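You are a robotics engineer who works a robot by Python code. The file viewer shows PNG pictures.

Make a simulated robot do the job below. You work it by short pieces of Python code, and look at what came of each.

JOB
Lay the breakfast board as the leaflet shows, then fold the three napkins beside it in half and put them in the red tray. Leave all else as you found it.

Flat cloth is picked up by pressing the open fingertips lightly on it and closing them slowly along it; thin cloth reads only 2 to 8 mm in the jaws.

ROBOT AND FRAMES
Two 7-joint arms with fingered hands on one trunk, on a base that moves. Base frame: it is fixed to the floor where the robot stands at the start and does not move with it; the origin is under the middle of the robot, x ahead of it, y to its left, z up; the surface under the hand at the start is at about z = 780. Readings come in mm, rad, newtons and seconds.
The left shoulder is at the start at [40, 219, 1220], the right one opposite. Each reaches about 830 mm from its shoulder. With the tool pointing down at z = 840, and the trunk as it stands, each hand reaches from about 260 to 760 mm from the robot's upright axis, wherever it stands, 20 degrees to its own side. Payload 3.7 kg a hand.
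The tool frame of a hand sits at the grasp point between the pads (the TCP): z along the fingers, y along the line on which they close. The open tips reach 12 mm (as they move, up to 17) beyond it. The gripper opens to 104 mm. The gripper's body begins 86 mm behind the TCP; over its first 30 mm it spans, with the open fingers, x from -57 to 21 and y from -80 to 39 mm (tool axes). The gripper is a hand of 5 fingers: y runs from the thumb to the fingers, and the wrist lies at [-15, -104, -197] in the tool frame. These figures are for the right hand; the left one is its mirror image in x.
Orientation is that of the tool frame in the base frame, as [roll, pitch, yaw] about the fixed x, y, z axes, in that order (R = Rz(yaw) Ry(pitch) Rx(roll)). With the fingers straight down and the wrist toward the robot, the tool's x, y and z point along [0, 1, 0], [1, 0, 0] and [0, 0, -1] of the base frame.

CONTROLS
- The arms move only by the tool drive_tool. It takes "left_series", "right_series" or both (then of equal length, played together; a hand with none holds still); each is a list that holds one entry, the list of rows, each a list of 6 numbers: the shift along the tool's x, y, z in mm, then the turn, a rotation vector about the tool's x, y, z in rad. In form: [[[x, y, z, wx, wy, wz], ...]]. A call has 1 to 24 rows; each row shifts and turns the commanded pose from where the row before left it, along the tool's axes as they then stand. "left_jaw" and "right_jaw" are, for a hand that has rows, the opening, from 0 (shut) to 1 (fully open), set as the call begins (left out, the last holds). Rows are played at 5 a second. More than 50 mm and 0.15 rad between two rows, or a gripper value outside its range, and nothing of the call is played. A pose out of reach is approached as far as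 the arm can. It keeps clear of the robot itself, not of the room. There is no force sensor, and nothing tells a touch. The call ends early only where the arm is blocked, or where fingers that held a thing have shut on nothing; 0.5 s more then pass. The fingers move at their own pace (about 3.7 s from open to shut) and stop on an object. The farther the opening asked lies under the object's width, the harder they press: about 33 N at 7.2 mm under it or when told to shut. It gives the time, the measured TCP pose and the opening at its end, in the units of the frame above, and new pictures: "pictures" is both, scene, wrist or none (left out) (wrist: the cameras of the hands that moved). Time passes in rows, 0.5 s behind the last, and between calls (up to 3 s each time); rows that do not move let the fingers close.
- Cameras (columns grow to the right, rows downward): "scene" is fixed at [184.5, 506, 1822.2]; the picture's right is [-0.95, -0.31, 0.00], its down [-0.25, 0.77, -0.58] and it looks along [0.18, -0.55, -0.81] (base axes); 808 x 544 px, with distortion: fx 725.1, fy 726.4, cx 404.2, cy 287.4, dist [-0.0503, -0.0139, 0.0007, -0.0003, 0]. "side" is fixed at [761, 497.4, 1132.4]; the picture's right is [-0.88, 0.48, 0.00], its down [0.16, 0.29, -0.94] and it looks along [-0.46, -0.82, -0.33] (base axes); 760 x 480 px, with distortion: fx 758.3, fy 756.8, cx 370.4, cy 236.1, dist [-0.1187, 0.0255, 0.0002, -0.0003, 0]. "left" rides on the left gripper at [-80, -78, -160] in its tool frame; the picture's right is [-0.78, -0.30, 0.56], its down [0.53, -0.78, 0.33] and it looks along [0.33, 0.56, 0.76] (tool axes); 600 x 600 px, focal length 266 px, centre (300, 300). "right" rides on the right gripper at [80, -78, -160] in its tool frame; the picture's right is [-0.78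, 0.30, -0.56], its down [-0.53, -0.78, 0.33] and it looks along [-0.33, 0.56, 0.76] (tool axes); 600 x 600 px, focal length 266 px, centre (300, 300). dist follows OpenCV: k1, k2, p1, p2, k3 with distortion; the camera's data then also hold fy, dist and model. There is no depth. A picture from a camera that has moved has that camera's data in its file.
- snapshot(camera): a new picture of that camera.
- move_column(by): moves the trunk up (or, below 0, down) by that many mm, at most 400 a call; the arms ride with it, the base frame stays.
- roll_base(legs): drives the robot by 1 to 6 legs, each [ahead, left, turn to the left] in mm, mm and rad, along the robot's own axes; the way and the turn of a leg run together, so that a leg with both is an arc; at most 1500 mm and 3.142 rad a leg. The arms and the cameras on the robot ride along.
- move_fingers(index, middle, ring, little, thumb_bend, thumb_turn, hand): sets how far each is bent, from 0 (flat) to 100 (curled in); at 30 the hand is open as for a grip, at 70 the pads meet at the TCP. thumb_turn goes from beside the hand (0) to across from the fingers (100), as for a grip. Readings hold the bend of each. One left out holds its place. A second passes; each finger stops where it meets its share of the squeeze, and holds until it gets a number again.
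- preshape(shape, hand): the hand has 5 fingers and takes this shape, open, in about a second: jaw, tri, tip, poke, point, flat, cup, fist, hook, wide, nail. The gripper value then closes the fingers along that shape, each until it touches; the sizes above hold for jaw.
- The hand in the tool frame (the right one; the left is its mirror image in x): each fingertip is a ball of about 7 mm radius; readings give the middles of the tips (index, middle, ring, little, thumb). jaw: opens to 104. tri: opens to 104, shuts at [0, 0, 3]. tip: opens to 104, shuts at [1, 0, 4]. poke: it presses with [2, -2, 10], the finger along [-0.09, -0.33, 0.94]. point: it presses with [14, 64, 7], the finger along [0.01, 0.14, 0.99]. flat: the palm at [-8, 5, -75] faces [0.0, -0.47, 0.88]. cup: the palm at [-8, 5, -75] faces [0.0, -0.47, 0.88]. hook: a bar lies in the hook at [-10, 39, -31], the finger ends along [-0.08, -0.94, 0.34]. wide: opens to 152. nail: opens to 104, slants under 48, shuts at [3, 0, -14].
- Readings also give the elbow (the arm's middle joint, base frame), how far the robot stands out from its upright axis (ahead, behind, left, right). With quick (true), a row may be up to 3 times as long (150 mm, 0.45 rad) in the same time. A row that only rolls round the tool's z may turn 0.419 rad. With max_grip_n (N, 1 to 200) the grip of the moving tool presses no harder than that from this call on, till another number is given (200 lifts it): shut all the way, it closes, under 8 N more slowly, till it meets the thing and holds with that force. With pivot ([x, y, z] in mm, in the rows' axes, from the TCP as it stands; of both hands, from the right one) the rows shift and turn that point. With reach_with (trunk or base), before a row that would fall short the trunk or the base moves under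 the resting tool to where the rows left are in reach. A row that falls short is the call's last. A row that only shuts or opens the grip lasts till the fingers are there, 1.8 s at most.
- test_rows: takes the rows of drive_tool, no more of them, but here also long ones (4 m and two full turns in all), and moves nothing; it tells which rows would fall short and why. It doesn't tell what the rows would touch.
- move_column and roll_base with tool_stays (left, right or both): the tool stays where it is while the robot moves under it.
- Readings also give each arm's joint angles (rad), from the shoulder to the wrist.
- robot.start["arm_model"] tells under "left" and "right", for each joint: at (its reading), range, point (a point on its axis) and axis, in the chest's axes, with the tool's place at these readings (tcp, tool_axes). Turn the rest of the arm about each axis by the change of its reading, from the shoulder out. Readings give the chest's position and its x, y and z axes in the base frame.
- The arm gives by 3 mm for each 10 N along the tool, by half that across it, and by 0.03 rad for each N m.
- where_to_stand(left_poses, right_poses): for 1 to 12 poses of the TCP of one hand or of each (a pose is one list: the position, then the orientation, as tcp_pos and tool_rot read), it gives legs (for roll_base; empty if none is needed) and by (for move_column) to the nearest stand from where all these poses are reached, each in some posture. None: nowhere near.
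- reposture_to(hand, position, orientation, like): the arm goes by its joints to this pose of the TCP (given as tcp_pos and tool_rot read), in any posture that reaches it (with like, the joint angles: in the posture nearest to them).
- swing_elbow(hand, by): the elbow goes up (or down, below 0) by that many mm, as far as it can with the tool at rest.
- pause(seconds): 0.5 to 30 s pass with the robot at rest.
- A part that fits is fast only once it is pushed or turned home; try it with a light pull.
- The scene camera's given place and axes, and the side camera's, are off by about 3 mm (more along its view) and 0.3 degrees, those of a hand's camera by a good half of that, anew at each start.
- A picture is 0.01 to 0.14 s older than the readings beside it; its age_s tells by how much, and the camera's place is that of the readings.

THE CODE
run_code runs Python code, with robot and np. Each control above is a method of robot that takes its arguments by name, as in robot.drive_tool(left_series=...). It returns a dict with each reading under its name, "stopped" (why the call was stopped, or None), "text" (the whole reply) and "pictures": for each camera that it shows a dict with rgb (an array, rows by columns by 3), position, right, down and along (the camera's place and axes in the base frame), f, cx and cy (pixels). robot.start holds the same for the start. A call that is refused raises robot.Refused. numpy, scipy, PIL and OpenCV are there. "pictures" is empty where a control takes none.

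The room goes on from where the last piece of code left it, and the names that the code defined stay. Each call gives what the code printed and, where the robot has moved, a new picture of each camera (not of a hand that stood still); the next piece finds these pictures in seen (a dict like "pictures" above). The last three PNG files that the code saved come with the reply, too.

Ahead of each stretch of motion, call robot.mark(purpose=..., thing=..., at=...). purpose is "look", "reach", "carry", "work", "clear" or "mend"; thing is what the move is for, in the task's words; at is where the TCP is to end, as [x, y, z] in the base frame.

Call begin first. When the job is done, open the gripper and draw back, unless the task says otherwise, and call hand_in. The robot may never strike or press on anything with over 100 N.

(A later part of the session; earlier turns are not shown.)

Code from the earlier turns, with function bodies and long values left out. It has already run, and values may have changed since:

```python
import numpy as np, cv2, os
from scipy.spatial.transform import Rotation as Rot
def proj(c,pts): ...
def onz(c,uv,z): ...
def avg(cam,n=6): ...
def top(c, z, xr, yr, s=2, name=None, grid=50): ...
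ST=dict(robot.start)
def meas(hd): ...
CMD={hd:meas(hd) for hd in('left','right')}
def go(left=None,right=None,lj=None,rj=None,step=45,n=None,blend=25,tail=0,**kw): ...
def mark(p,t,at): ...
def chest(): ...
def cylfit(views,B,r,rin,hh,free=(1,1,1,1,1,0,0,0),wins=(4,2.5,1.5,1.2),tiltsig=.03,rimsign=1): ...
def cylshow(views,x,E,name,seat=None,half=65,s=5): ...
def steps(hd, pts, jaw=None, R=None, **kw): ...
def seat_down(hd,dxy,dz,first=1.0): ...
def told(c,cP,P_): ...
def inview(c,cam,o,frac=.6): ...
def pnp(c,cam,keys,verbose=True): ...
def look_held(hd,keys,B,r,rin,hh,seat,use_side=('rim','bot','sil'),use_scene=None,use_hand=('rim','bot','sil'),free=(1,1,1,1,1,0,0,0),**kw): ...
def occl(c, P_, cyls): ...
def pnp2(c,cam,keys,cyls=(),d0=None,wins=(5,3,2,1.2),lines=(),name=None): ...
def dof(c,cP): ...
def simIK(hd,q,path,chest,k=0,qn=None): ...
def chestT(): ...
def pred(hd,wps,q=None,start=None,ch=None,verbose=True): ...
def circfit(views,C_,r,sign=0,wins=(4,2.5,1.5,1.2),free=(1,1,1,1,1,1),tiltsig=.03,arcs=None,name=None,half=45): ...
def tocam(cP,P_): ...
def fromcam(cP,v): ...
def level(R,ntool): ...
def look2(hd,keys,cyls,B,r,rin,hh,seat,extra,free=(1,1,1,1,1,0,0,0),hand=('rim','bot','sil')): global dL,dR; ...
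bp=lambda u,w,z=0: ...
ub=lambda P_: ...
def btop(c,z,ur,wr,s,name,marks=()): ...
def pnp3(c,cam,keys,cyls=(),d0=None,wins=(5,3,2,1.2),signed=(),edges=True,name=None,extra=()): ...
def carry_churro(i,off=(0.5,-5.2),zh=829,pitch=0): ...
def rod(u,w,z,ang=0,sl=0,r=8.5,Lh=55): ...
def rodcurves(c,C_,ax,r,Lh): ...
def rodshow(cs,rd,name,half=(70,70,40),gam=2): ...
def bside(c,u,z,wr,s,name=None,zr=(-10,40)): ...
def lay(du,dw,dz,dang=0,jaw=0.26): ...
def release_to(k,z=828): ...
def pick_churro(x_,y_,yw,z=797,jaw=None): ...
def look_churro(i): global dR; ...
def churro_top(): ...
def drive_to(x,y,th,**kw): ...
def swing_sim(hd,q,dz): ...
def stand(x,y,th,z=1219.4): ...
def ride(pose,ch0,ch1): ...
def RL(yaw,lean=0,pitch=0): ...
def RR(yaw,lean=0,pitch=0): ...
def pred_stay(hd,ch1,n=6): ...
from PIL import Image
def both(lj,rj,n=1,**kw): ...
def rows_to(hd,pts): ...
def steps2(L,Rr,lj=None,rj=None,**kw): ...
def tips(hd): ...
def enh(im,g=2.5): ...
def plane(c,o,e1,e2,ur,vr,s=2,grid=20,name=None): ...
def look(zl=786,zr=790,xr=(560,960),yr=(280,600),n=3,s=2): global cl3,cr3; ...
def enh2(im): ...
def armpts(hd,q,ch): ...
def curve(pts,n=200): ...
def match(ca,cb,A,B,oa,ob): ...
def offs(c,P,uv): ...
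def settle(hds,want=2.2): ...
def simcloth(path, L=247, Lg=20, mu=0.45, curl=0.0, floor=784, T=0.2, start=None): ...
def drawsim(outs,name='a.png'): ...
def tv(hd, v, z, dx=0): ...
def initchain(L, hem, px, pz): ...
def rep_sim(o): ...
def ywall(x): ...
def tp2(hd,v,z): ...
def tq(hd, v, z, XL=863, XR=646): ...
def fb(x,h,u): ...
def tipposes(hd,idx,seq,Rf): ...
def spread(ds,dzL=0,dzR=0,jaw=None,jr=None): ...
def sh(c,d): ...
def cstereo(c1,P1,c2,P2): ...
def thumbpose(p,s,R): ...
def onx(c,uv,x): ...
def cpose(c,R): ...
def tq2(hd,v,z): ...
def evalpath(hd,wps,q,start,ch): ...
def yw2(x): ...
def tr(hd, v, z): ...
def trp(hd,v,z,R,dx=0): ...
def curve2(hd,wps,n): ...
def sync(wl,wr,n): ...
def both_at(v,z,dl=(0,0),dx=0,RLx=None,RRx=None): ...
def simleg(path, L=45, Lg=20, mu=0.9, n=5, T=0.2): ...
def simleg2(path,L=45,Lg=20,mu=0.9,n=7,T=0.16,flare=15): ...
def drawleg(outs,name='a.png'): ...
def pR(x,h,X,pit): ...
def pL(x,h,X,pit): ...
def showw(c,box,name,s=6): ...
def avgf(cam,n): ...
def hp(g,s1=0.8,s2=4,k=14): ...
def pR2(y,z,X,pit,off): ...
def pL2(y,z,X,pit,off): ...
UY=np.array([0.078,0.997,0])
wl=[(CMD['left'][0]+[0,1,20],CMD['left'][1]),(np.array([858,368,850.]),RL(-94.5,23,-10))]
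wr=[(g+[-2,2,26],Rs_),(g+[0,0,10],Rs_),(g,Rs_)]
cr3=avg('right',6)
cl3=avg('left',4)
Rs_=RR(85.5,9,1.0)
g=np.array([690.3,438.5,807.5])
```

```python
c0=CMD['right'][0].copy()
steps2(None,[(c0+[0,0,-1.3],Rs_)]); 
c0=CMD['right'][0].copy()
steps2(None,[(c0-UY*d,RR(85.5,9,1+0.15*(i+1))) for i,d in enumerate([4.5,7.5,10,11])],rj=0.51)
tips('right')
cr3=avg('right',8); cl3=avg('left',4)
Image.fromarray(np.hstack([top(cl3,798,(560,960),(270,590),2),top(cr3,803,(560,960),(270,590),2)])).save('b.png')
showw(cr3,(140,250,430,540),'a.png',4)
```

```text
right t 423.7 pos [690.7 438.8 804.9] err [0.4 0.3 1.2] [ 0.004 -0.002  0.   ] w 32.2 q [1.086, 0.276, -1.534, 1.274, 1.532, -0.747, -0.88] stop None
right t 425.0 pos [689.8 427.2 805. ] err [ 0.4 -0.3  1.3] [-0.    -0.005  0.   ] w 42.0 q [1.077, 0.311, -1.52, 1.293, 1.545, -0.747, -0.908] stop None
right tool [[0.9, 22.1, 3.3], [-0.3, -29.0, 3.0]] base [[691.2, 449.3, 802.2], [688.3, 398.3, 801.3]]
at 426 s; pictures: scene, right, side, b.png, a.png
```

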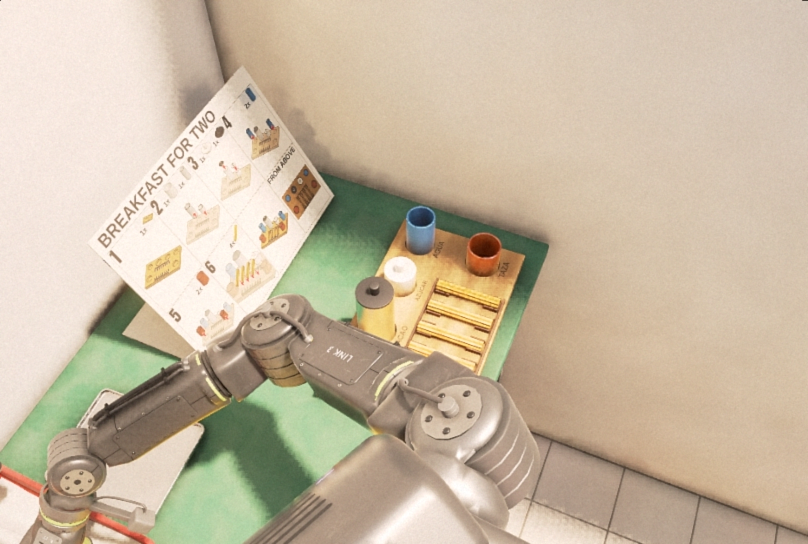

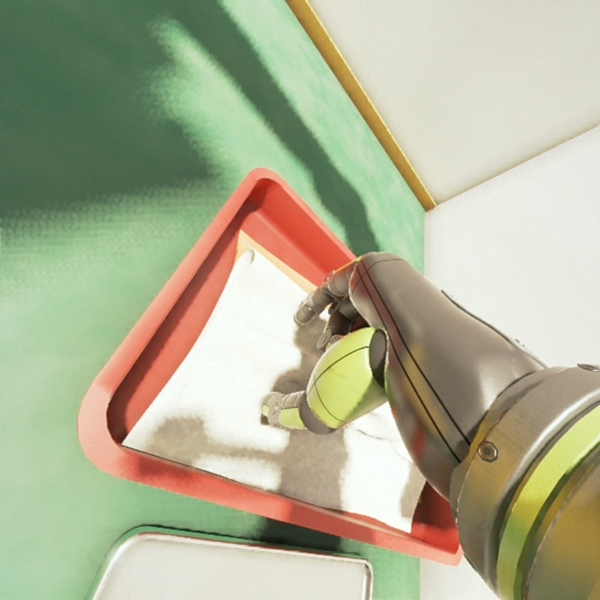

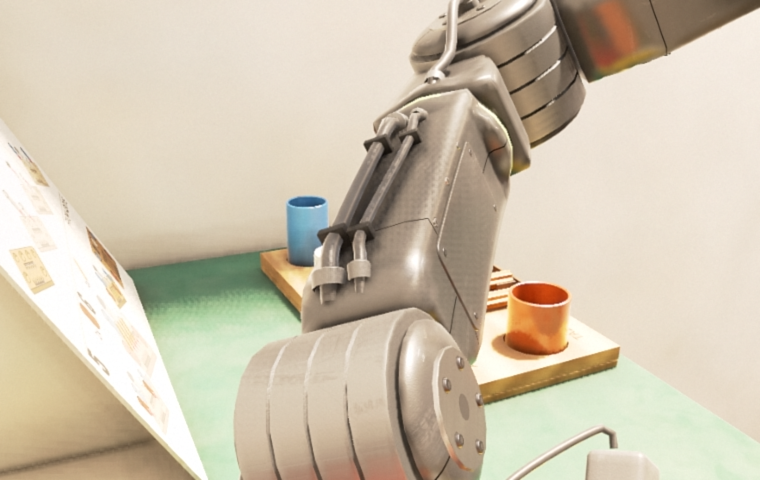

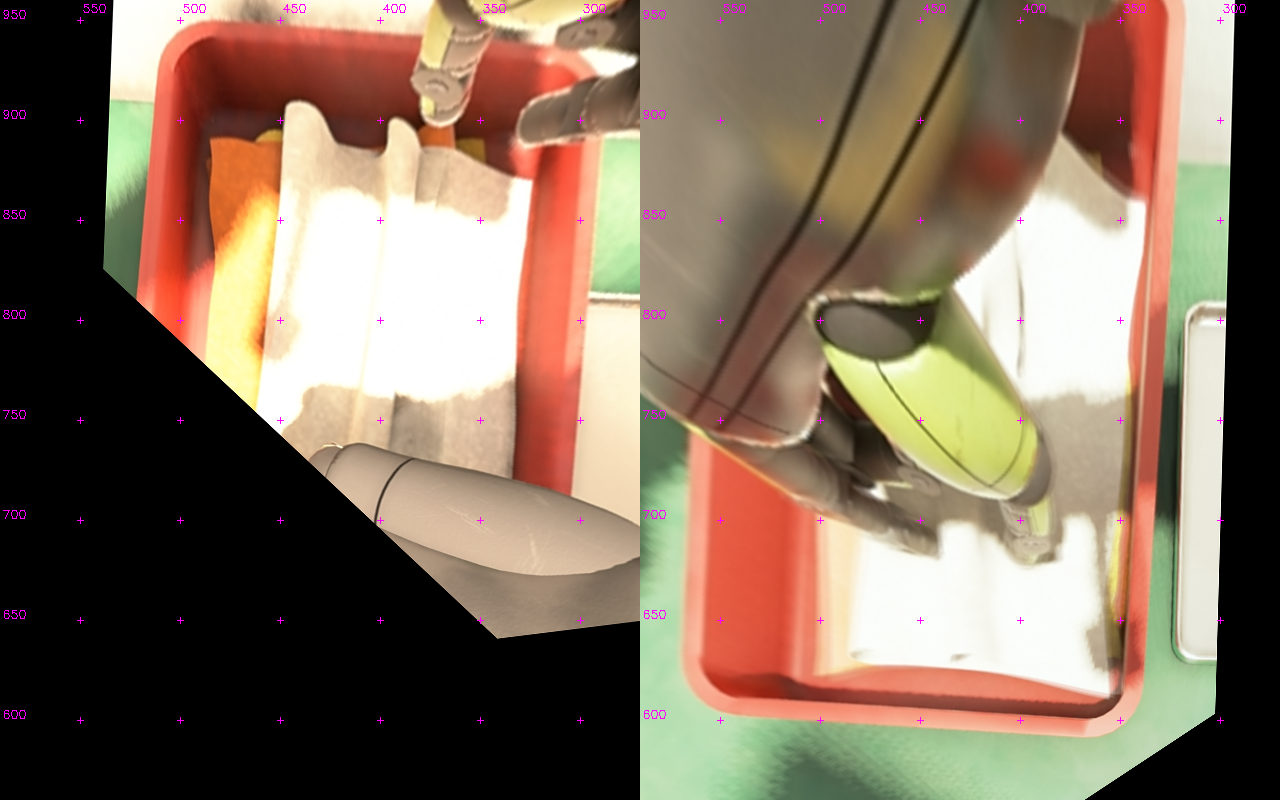

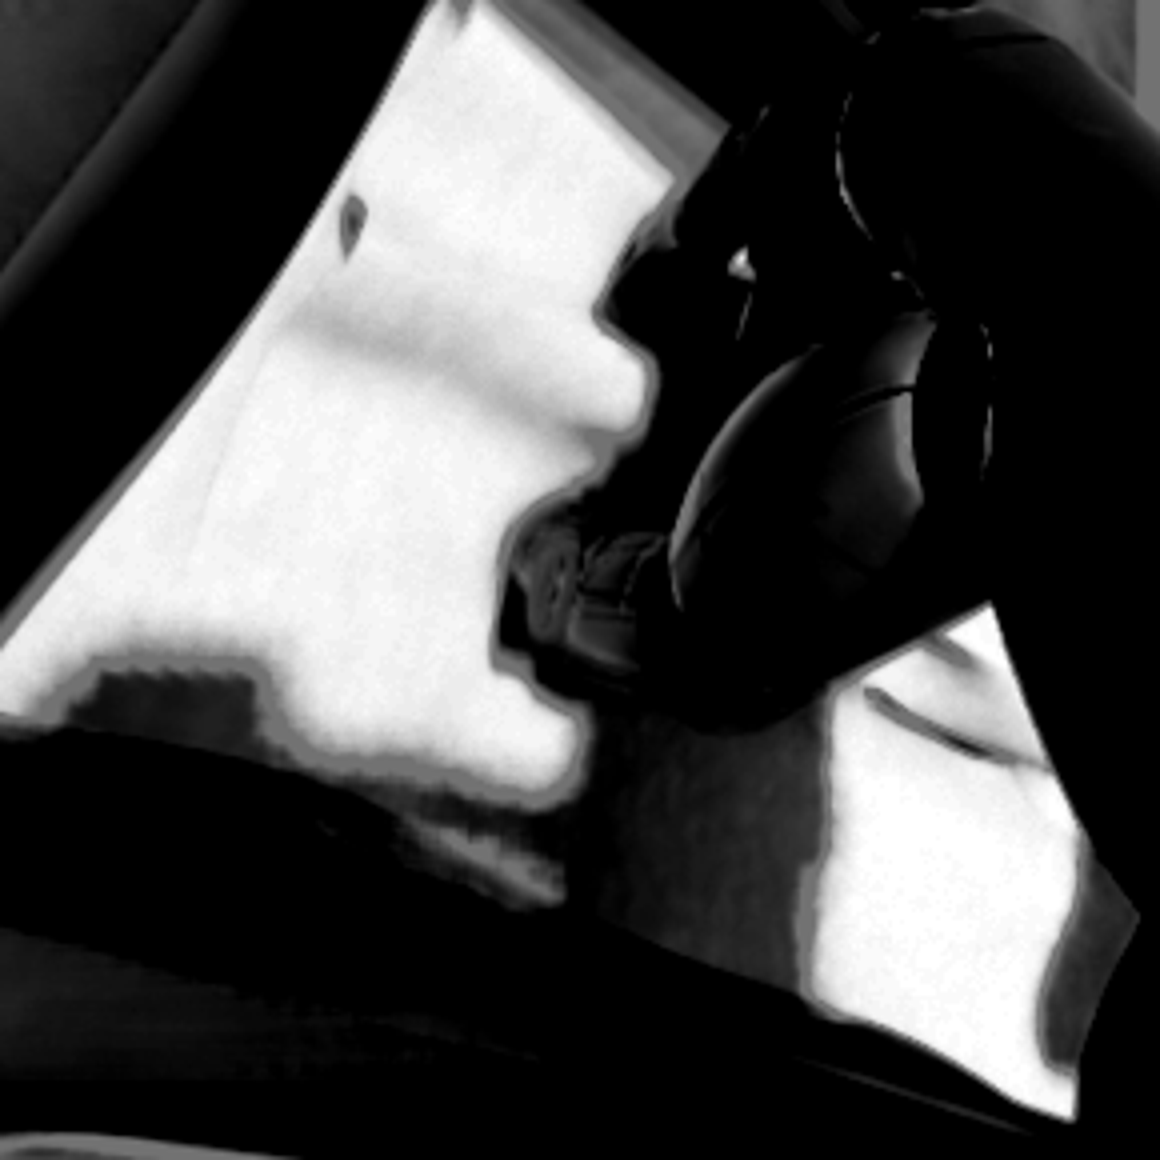

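```python
look(798,803,yr=(270,590))
print(meas('right'), meas('left'))
```

```text
(array([689.8, 427.2, 805. ]), array([[-0.98354247,  0.07786963,  0.16303536],
       [ 0.0814186 ,  0.99656423,  0.01519032],
       [-0.16129234,  0.02821444, -0.98650328]])) (array([856.9, 367.2, 850.1]), array([[ 0.91335124, -0.08091133,  0.39905246],
       [-0.14084346, -0.98233833,  0.12318493],
       [ 0.38203747, -0.16871504, -0.90861576]]))
at 426 s; pictures: b.png
```

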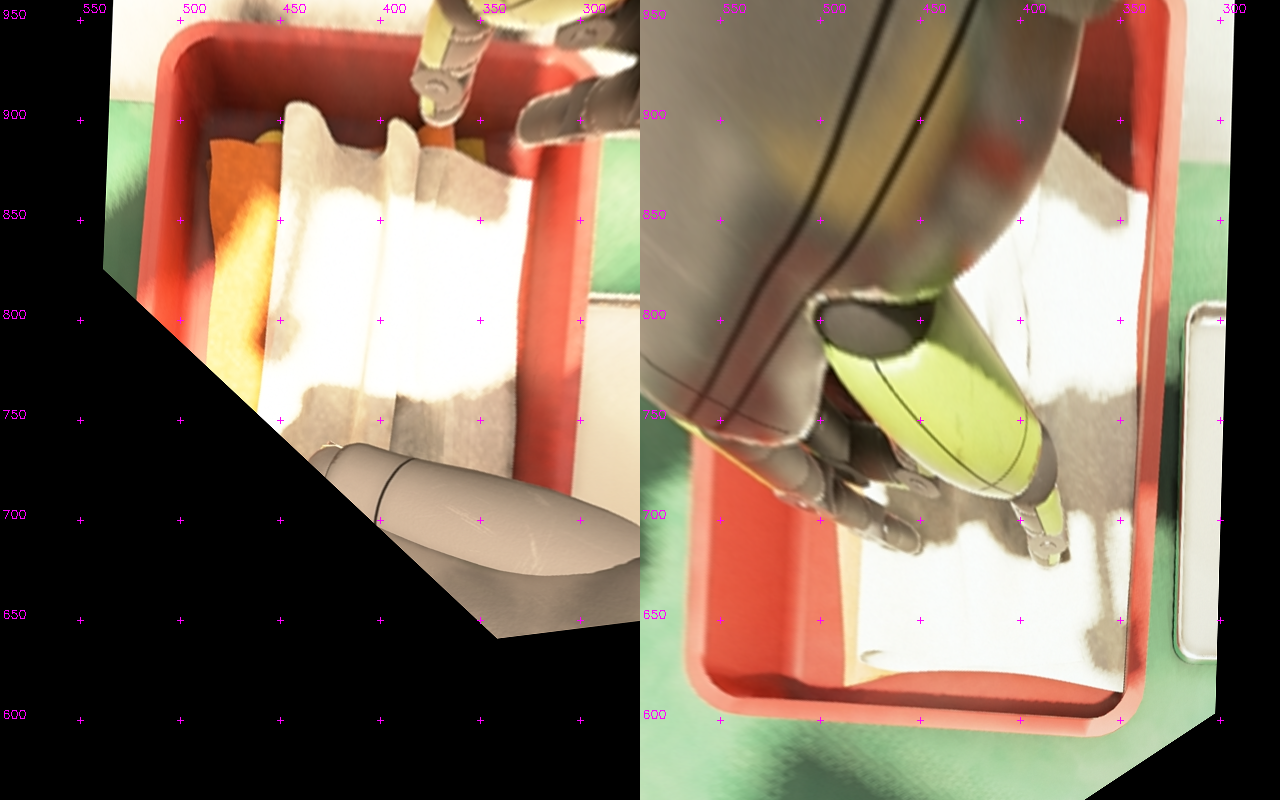

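```python
print(ST.get('right_fingertips'), {k:v for k,v in ST.items() if 'open' in k or 'width' in k})
Image.fromarray(np.hstack([cl3['rgb'],cr3['rgb']])).save('a.png')
uv=proj(cr3,np.array([[620,350,800],[620,490,800],[720,350,800],[720,490,800]]));print(uv)
uv=proj(cl3,np.array([[890,320,798],[890,470,798],[750,330,798],[750,470,798]]));print(uv)
```

```text
[[0.9, 22.1, 3.3], [-8.6, -3.9, -49.6], [-25.3, -6.9, -58.6], [-35.8, -8.7, -63.9], [-0.3, -29.0, 3.0]] {'left_width': 21.7, 'right_width': 42.0}
[[134.89810469 443.56964796]
 [242.01218019 231.38417296]
 [293.98867108 483.41275964]
 [330.03378094 302.12076479]]
[[305.91569882 322.24487738]
 [404.74593443 481.5117604 ]
 [409.09200227 204.72636275]
 [628.2542098  384.06258494]]
at 426 s; pictures: a.png
```

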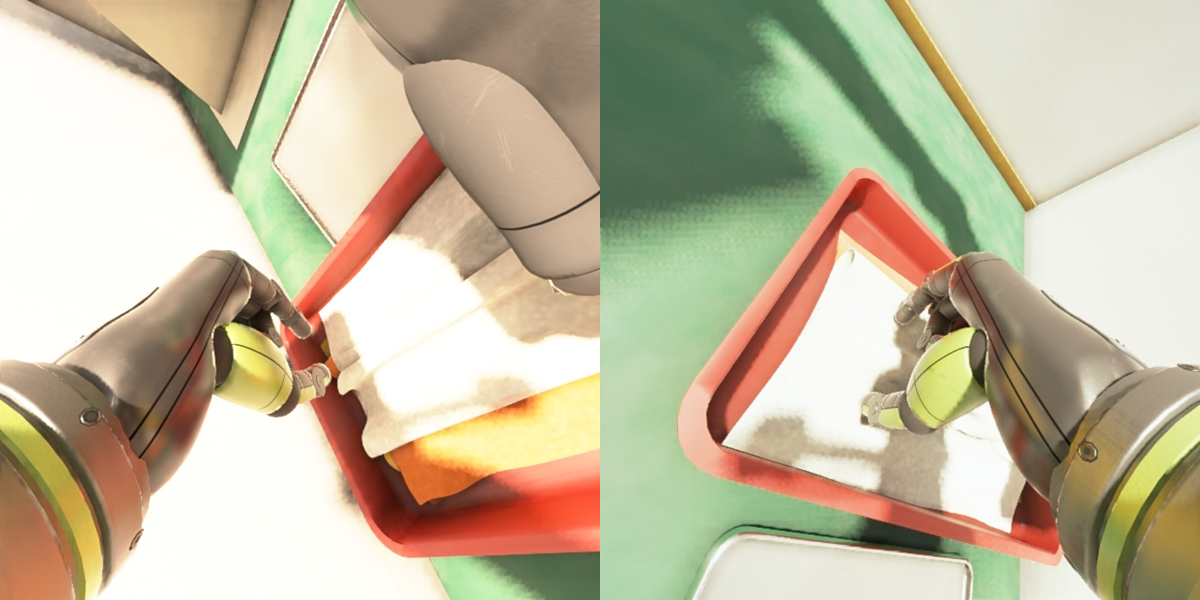

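```python
cl3=avg('left',8); cr3=avg('right',8)
showw(cr3,(110,220,440,540),'a.png',4)
showw(cl3,(290,180,600,500),'b.png',4)
```

```text
at 426 s; pictures: a.png, b.png
```

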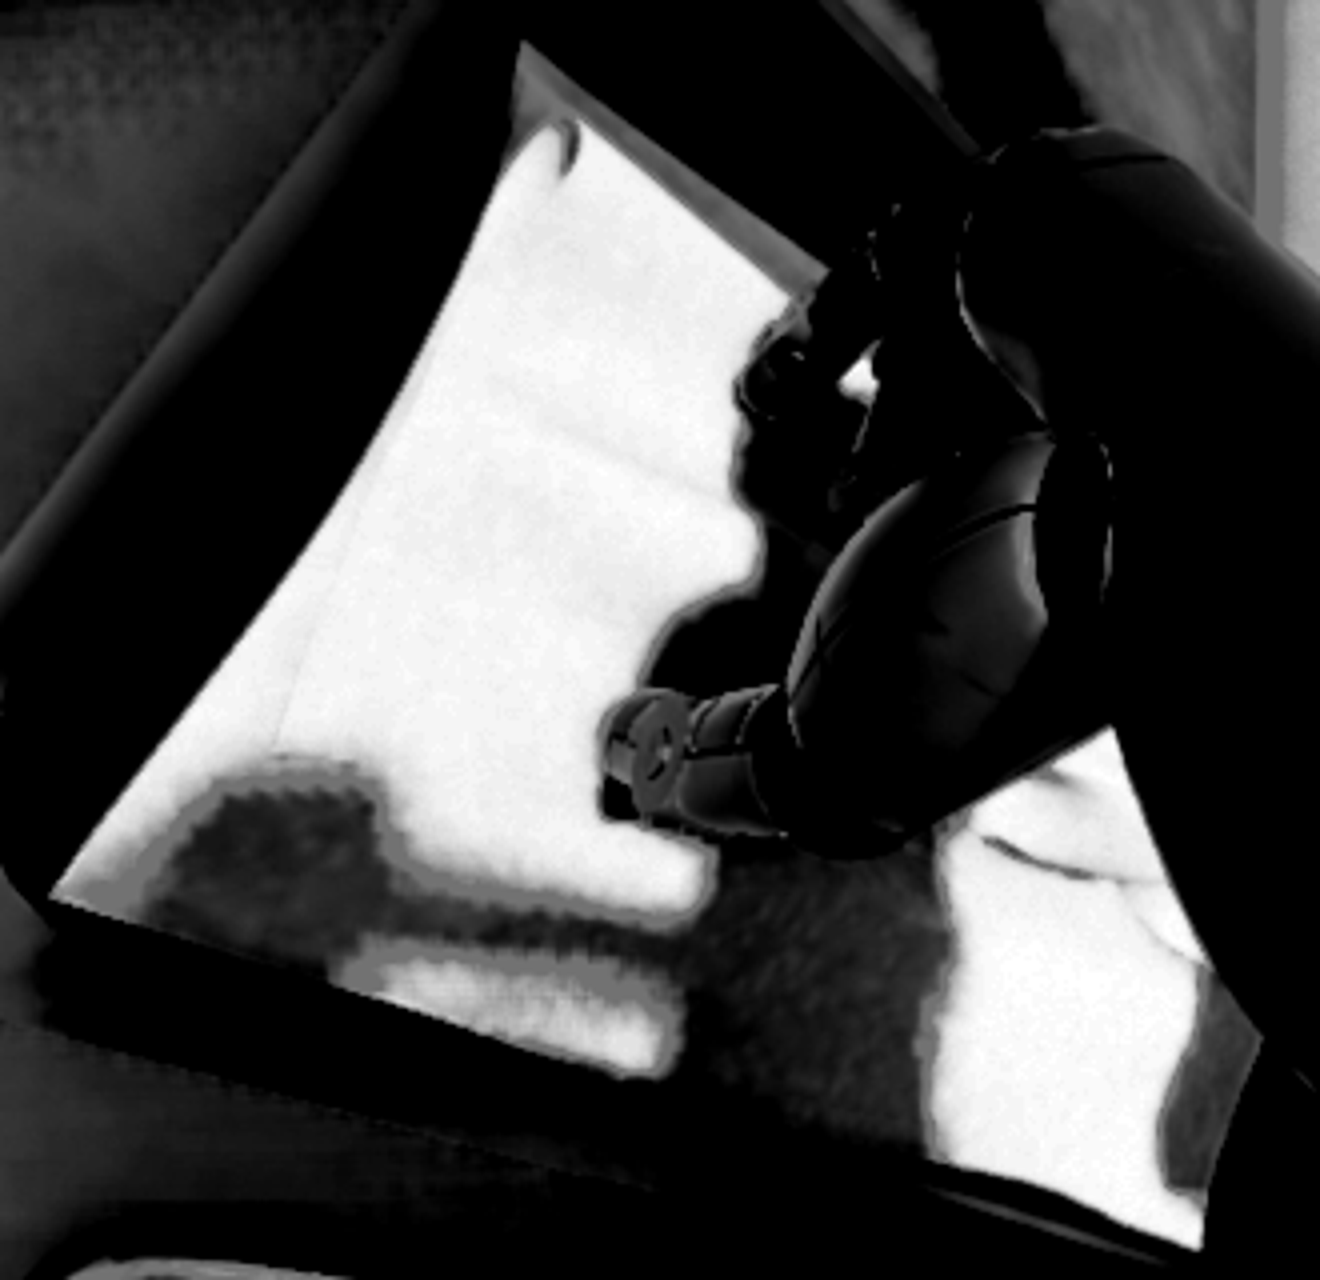

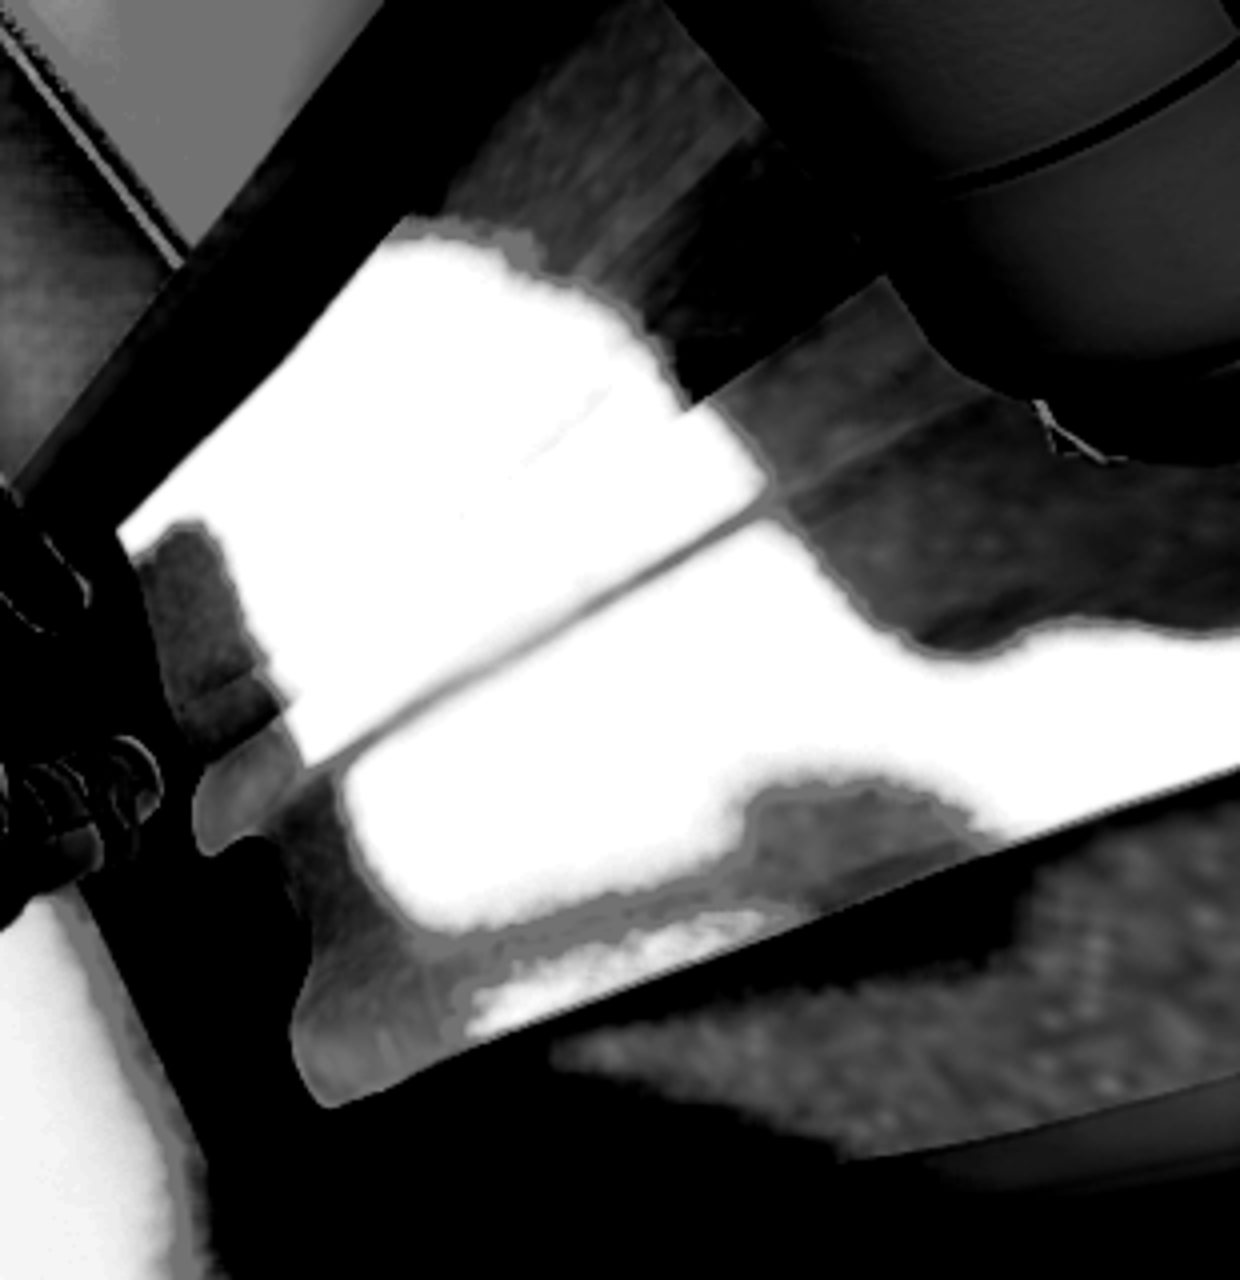

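```python
def showr(c,box,name,lo,hi,s=6):
    g=c['rgb'].astype(float)[box[1]:box[3],box[0]:box[2]].mean(2)
    a=np.clip((g-lo)/(hi-lo),0,1)
    Image.fromarray((a*255).astype(np.uint8)).resize(((box[2]-box[0])*s,(box[3]-box[1])*s),Image.BICUBIC).save(name)
cr3=avg('right',16)
print(cr3['rgb'][430:436,170:176].mean(2))
showr(cr3,(115,380,365,530),'a.png',140,215,6)
showr(cr3,(115,330,365,530),'b.png',235,255,6)
```

```text
[[168.33333333 169.33333333 171.33333333 172.66666667 170.66666667
  169.33333333]
 [170.33333333 171.33333333 172.         172.66666667 170.
  168.        ]
 [173.         174.66666667 173.33333333 171.33333333 169.
  166.66666667]
 [173.66666667 174.33333333 173.         170.33333333 168.66666667
  167.33333333]
 [172.33333333 172.33333333 171.66666667 170.         169.33333333
  168.66666667]
 [170.66666667 171.66666667 171.33333333 171.66666667 172.
  170.66666667]]
at 426 s; pictures: a.png, b.png
```

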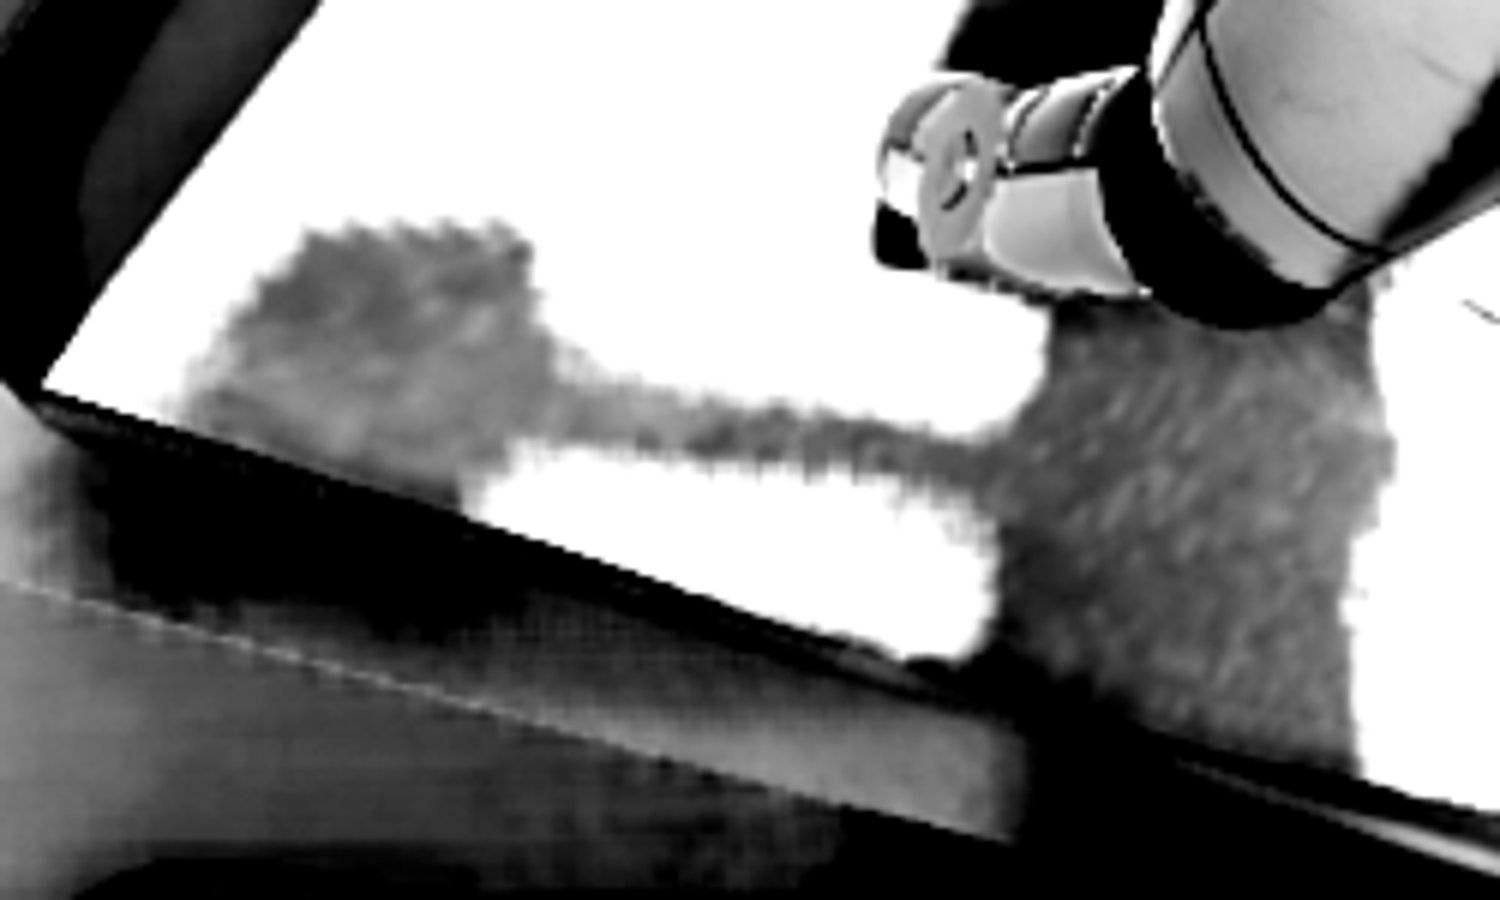

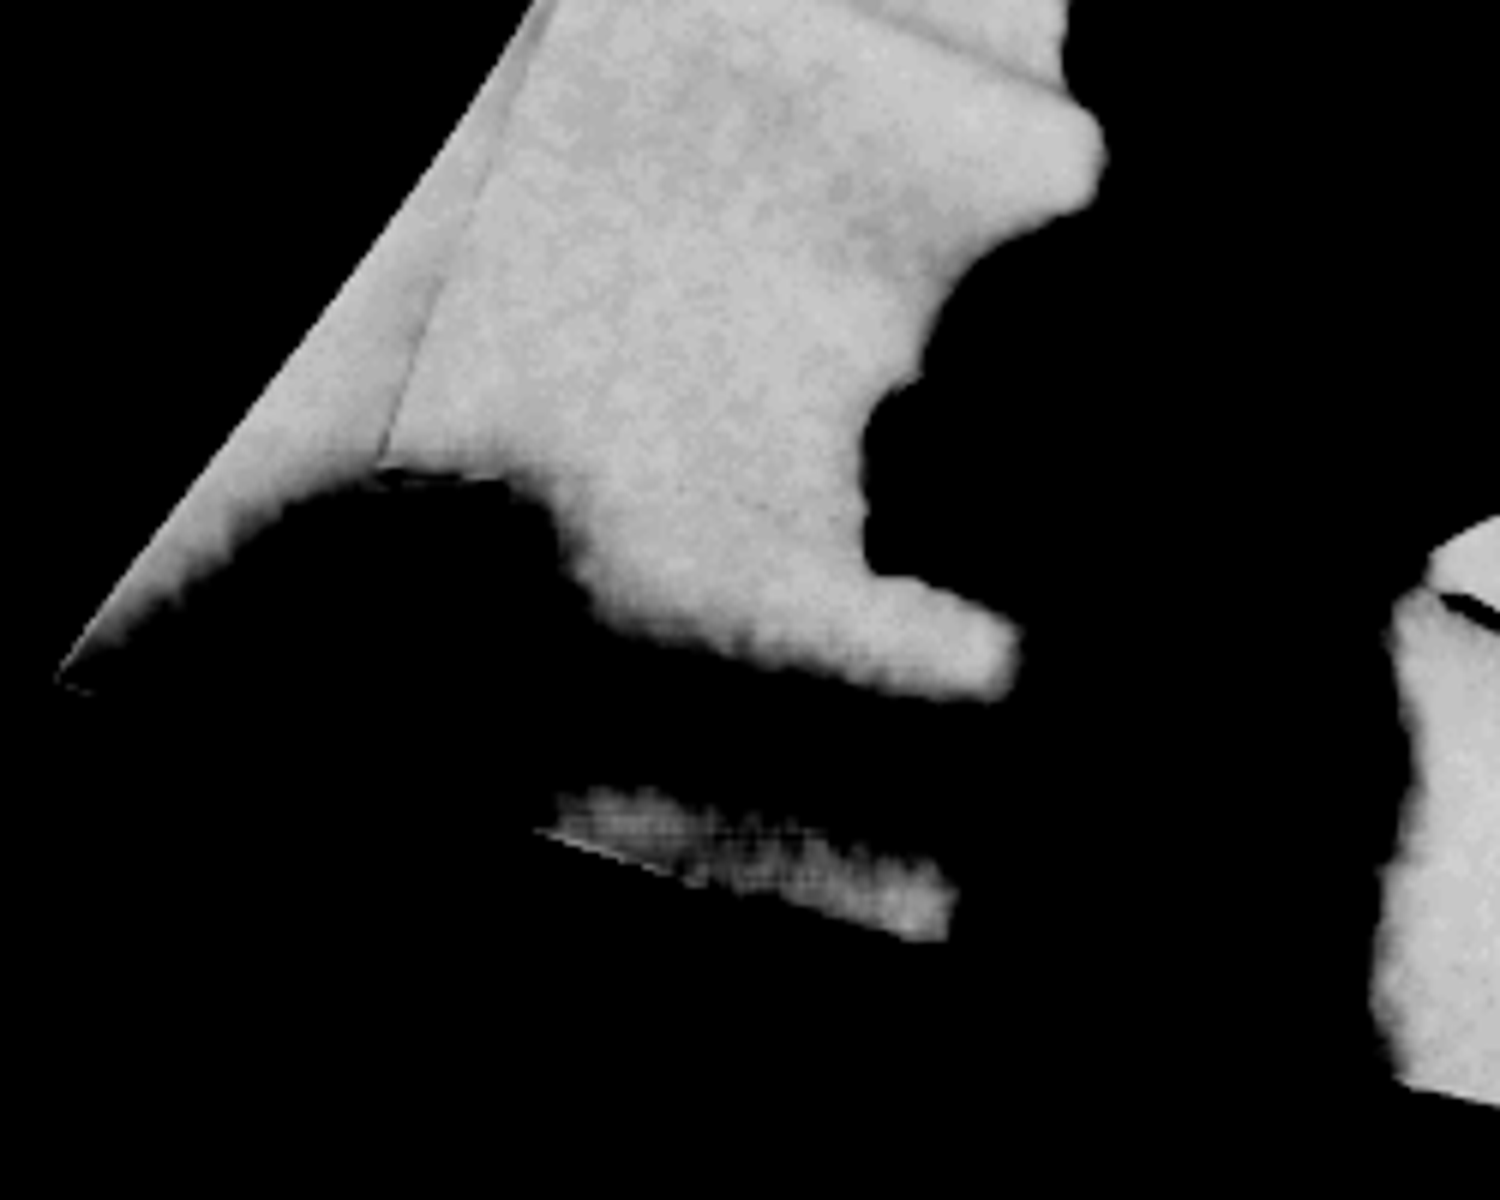

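```python
for nm,uv in dict(topnear=(178.3,407.5),botnear=(124.7,443),foldnear=(252,250),hemFar1=(110+985/4,220+840/4),hemFar2=(110+1100/4,220+880/4),hemFar3=(110+1200/4,220+960/4),botfar=(110+1200/4,220+1245/4)).items():
    print(nm,[np.round(onz(cr3,uv,z),1).tolist() for z in (800,804)])
for nm,uv in dict(hemfarcorner=(290+180/4,180+712/4),hem2=(290+255/4,180+670/4),ridgefront=(290+200/4,180+770/4),ridgeend=(290+210/4,180+850/4),bot=(290+118/4,180+530/4),hem3=(290+600/4,180+390/4),r3=(290+690/4,180+410/4),r4=(290+880/4,180+280/4),r5=(290+765/4,180+505/4),fold=(290+330/4,180+1105/4)).items():
    print(nm,[np.round(onz(cl3,uv,z),1).tolist() for z in (794,798,805)])
```

```text
topnear [[[631.2, 369.1, 800.0]], [[629.8, 368.7, 804.0]]]
botnear [[[616.0, 349.3, 800.0]], [[615.0, 349.4, 804.0]]]
foldnear [[[632.6, 481.8, 800.0]], [[631.2, 478.3, 804.0]]]
hemFar1 [[[777.8, 396.2, 800.0]], [[772.5, 395.1, 804.0]]]
hemFar2 [[[822.0, 399.0, 800.0]], [[815.4, 397.8, 804.0]]]
hemFar3 [[[868.8, 391.9, 800.0]], [[861.0, 390.9, 804.0]]]
botfar [[[868.9, 336.7, 800.0]], [[861.1, 337.2, 804.0]]]
hemfarcorner [[[886.3, 366.3, 794.0]], [[882.9, 367.8, 798.0]], [[876.8, 370.4, 805.0]]]
hem2 [[[861.9, 371.9, 794.0]], [[858.9, 373.2, 798.0]], [[853.8, 375.6, 805.0]]]
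ridgefront [[[890.6, 379.1, 794.0]], [[887.0, 380.3, 798.0]], [[880.8, 382.5, 805.0]]]
ridgeend [[[900.9, 393.7, 794.0]], [[897.1, 394.6, 798.0]], [[890.5, 396.2, 805.0]]]
bot [[[871.7, 323.2, 794.0]], [[868.5, 325.7, 798.0]], [[863.0, 329.9, 805.0]]]
hem3 [[[771.9, 379.9, 794.0]], [[770.9, 381.1, 798.0]], [[769.2, 383.2, 805.0]]]
r3 [[[765.0, 391.8, 794.0]], [[764.2, 392.7, 798.0]], [[762.7, 394.3, 805.0]]]
r4 [[[736.4, 395.7, 794.0]], [[736.2, 396.5, 798.0]], [[735.8, 398.0, 805.0]]]
r5 [[[767.8, 409.0, 794.0]], [[766.9, 409.6, 798.0]], [[765.3, 410.6, 805.0]]]
fold [[[909.2, 447.1, 794.0]], [[905.3, 446.8, 798.0]], [[898.3, 446.3, 805.0]]]
at 426 s; pictures: none, as the robot has not moved
```

```python
r=robot.snapshot(camera='side'); print([k for k in r.keys()])
print({k:ST[k] for k in ST if 'bend' in k or 'finger' in k})
def camat(hd,p,R):
    sx=1 if hd=='right' else -1
    c=dict(cr3 if hd=='right' else cl3)
    c['position']=np.array(p)+R@np.array([80*sx,-78,-160.])
    c['right']=R@np.array([-0.78,0.30*sx,-0.56*sx]); c['down']=R@np.array([-0.53*sx,-0.78,0.33]); c['along']=R@np.array([-0.33*sx,0.56,0.76])
    return c
P=np.array([[880,340,800],[880,410,800],[800,340,800],[800,420,800],[720,350,800],[720,420,800],[630,350,800]])
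for p,R in [((690,427,805),RR(85.5,9,1.6)),((650,430,850),RR(85.5,9,20)),((650,450,860),RR(85.5,9,20)),((650,450,860),RR(85.5,25,20)),((640,450,860),RR(70,9,10)),((640,450,860),RR(100,9,10))]:
    c=camat('right',p,R); print(p,c['position'].round(),proj(c,P).round().tolist())
```

```text
['stopped', 'text', 'taken', 'pictures']
{'left_bend': [60.0, 93.0, 95.0, 96.0, 61.0, 100.0], 'left_fingertips': [[-0.3, 18.9, 4.2], [8.6, -2.9, -47.3], [24.8, -7.5, -55.4], [35.9, -8.8, -62.4], [0.8, -18.9, 2.2]], 'right_bend': [58.0, 95.0, 97.0, 98.0, 51.0, 100.0], 'right_fingertips': [[0.9, 22.1, 3.3], [-8.6, -3.9, -49.6], [-25.3, -6.9, -58.6], [-35.8, -8.7, -63.9], [-0.3, -29.0, 3.0]]}
(690, 427, 805) [580. 353. 948.] [[417.0, 526.0], [416.0, 442.0], [366.0, 516.0], [374.0, 408.0], [295.0, 481.0], [316.0, 375.0], [158.0, 446.0]]
(650, 430, 850) [537. 315. 960.] [[417.0, 543.0], [398.0, 464.0], [374.0, 537.0], [358.0, 437.0], [311.0, 510.0], [308.0, 414.0], [203.0, 490.0]]
(650, 450, 860) [537. 335. 970.] [[414.0, 572.0], [395.0, 485.0], [368.0, 571.0], [353.0, 460.0], [301.0, 549.0], [300.0, 440.0], [182.0, 539.0]]
(650, 450, 860) [502. 350. 938.] [[350.0, 543.0], [341.0, 469.0], [320.0, 547.0], [313.0, 448.0], [273.0, 535.0], [275.0, 431.0], [176.0, 541.0]]
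(640, 450, 860) [507. 390. 990.] [[404.0, 482.0], [391.0, 420.0], [370.0, 493.0], [357.0, 411.0], [319.0, 495.0], [312.0, 409.0], [229.0, 519.0]]
(640, 450, 860) [555. 331. 990.] [[389.0, 646.0], [392.0, 541.0], [332.0, 617.0], [349.0, 494.0], [264.0, 559.0], [295.0, 452.0], [155.0, 498.0]]
at 426 s; pictures: none, as the robot has not moved
```

```python
mark('mend','white napkin',(846,393,826))
Rr0=CMD['right'][1]; RRv=RR(85.5,12,20); RLs=RL(-94.5,20,3.5)
pl,Rl=CMD['left']
from scipy.spatial.transform import Slerp
def sl(Ra,Rb,t): return Slerp([0,1],Rot.from_matrix([Ra,Rb]))(t).as_matrix()
Rp=[((689.5,427,811),Rr0),((686,427,820),Rr0),((670,430,829),sl(Rr0,RRv,.25)),((648,436,837),sl(Rr0,RRv,.5)),((632,441,842),sl(Rr0,RRv,.75)),((625,445,845),RRv),((625,445,845),RRv),((625,445,845),RRv)]
Lp=[(tuple(pl),Rl)]*3+[((856,370,849),sl(Rl,RLs,.15)),((853,378,845),sl(Rl,RLs,.4)),((849,387,838),sl(Rl,RLs,.7)),((847,392,830),sl(Rl,RLs,.92)),((846,393,826),RLs)]
r=steps2(Lp,Rp)
look(798,803,yr=(270,590))
Image.fromarray(np.hstack([cl3['rgb'],cr3['rgb']])).save('a.png')
tips('left')
```

```text
left t 427.8 pos [845.  393.4 826.5] err [-1.   0.4  0.5] [ 0.001  0.002 -0.004] w 21.7 q [1.126, 0.239, -1.351, 0.766, 1.785, -0.73, -1.395] stop None
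right t 427.8 pos [624.6 444.5 845.4] err [-0.4 -0.5  0.4] [-0.006  0.    -0.002] w 54.3 q [0.927, 0.546, -1.44, 1.67, 1.599, -0.51, -0.949] stop None
left tool [[-0.3, 18.9, 4.2], [0.8, -18.9, 2.2]] base [[844.6, 374.3, 823.6], [848.0, 412.0, 823.6]]
at 428 s; pictures: scene, right, left, side, b.png, a.png
```

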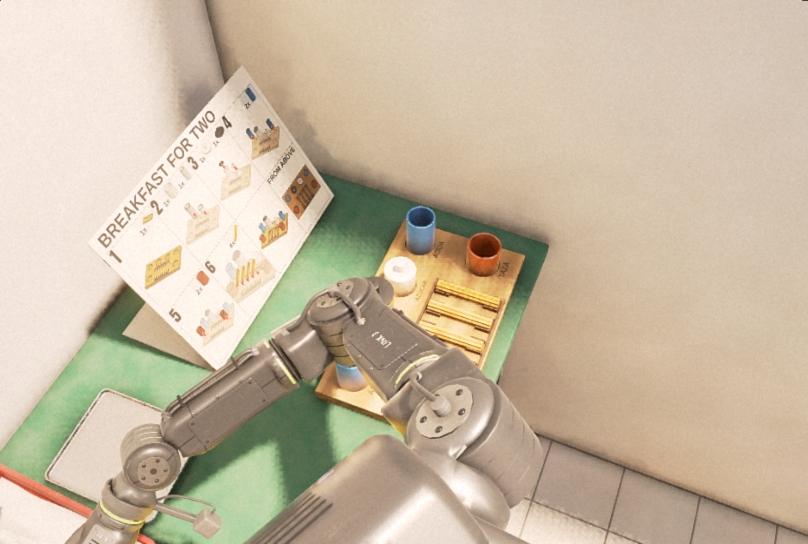

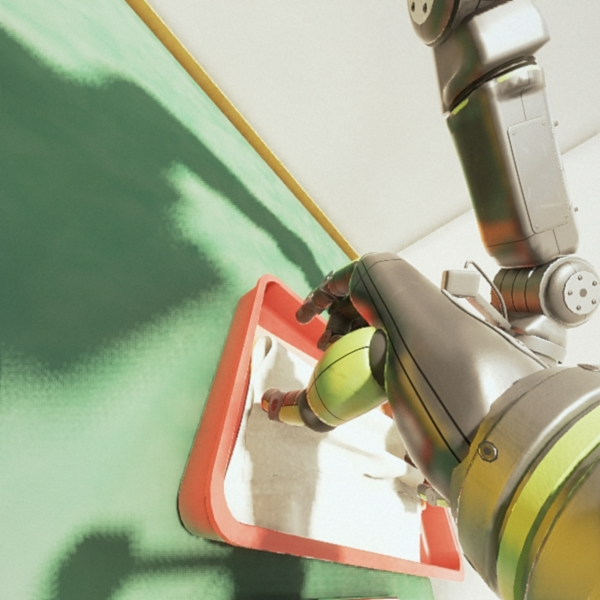

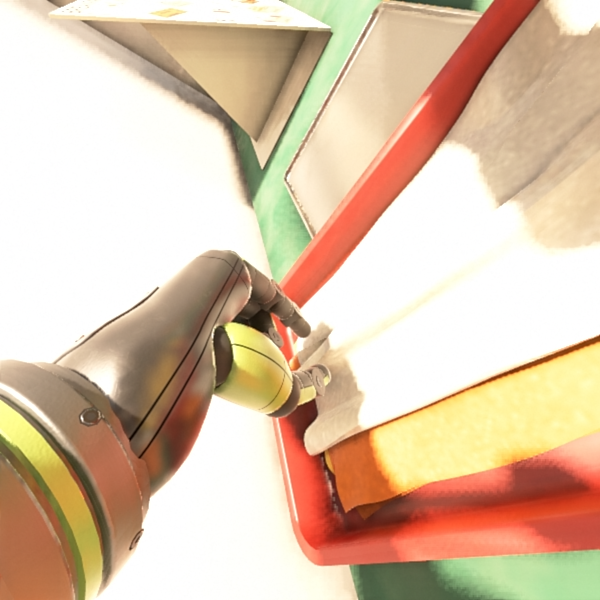

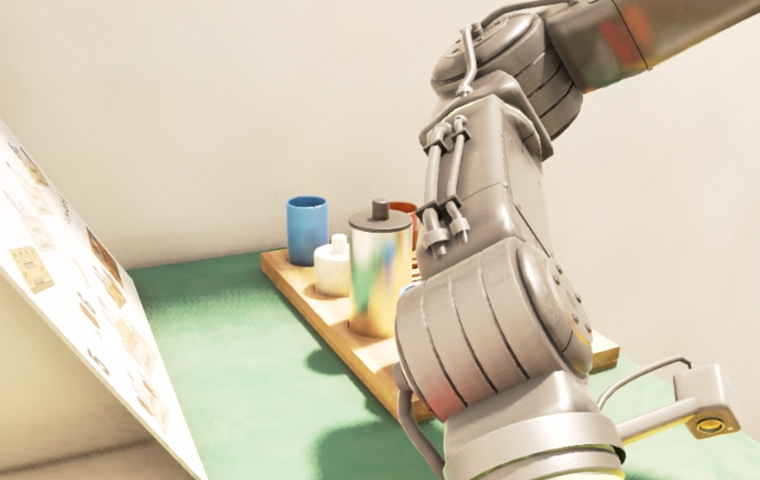

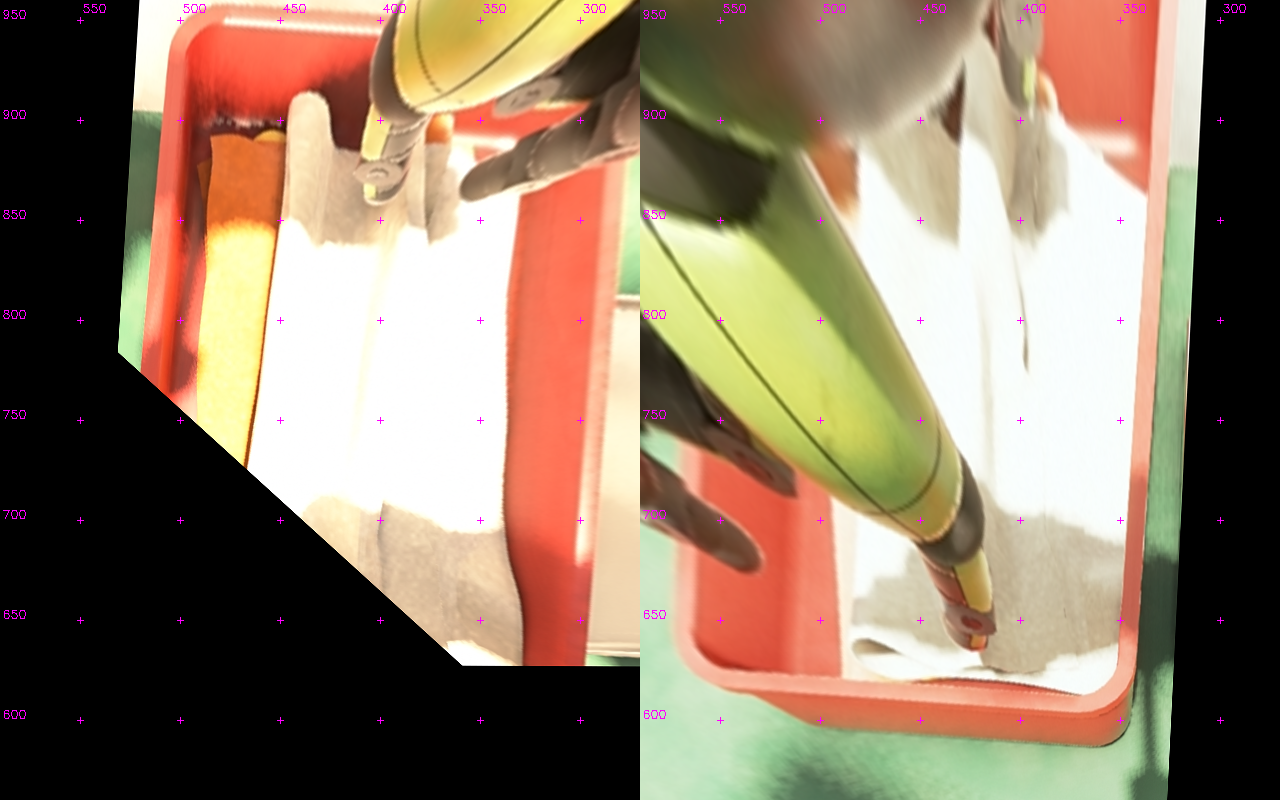

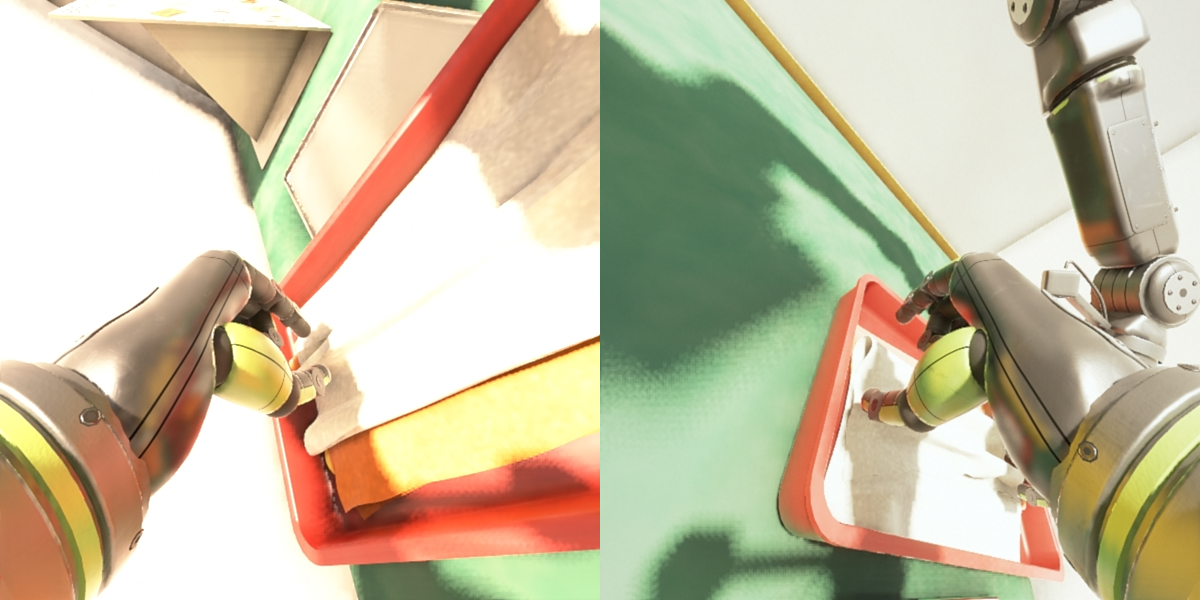

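```python
print(ST['right_elbow'] if 'right_elbow' in ST else [k for k in ST if 'elb' in k], ST.get('left_elbow'))
cl3=avg('left',10); cr3=avg('right',10)
def show2(c,box,name,s=6):
    g=c['rgb'].astype(float)[box[1]:box[3],box[0]:box[2],2]
    a=np.clip((g-90)/130,0,1)*0.5+np.clip((g-225)/30,0,1)*0.5
    Image.fromarray((a*255).astype(np.uint8)).resize(((box[2]-box[0])*s,(box[3]-box[1])*s),Image.BICUBIC).save(name)
show2(cr3,(215,380,465,580),'a.png',6)
show2(cl3,(280,130,600,470),'b.png',4)
```

```text
[404.1, 57.0, 1051.9] [569.0, 680.2, 1088.1]
at 428 s; pictures: a.png, b.png
```

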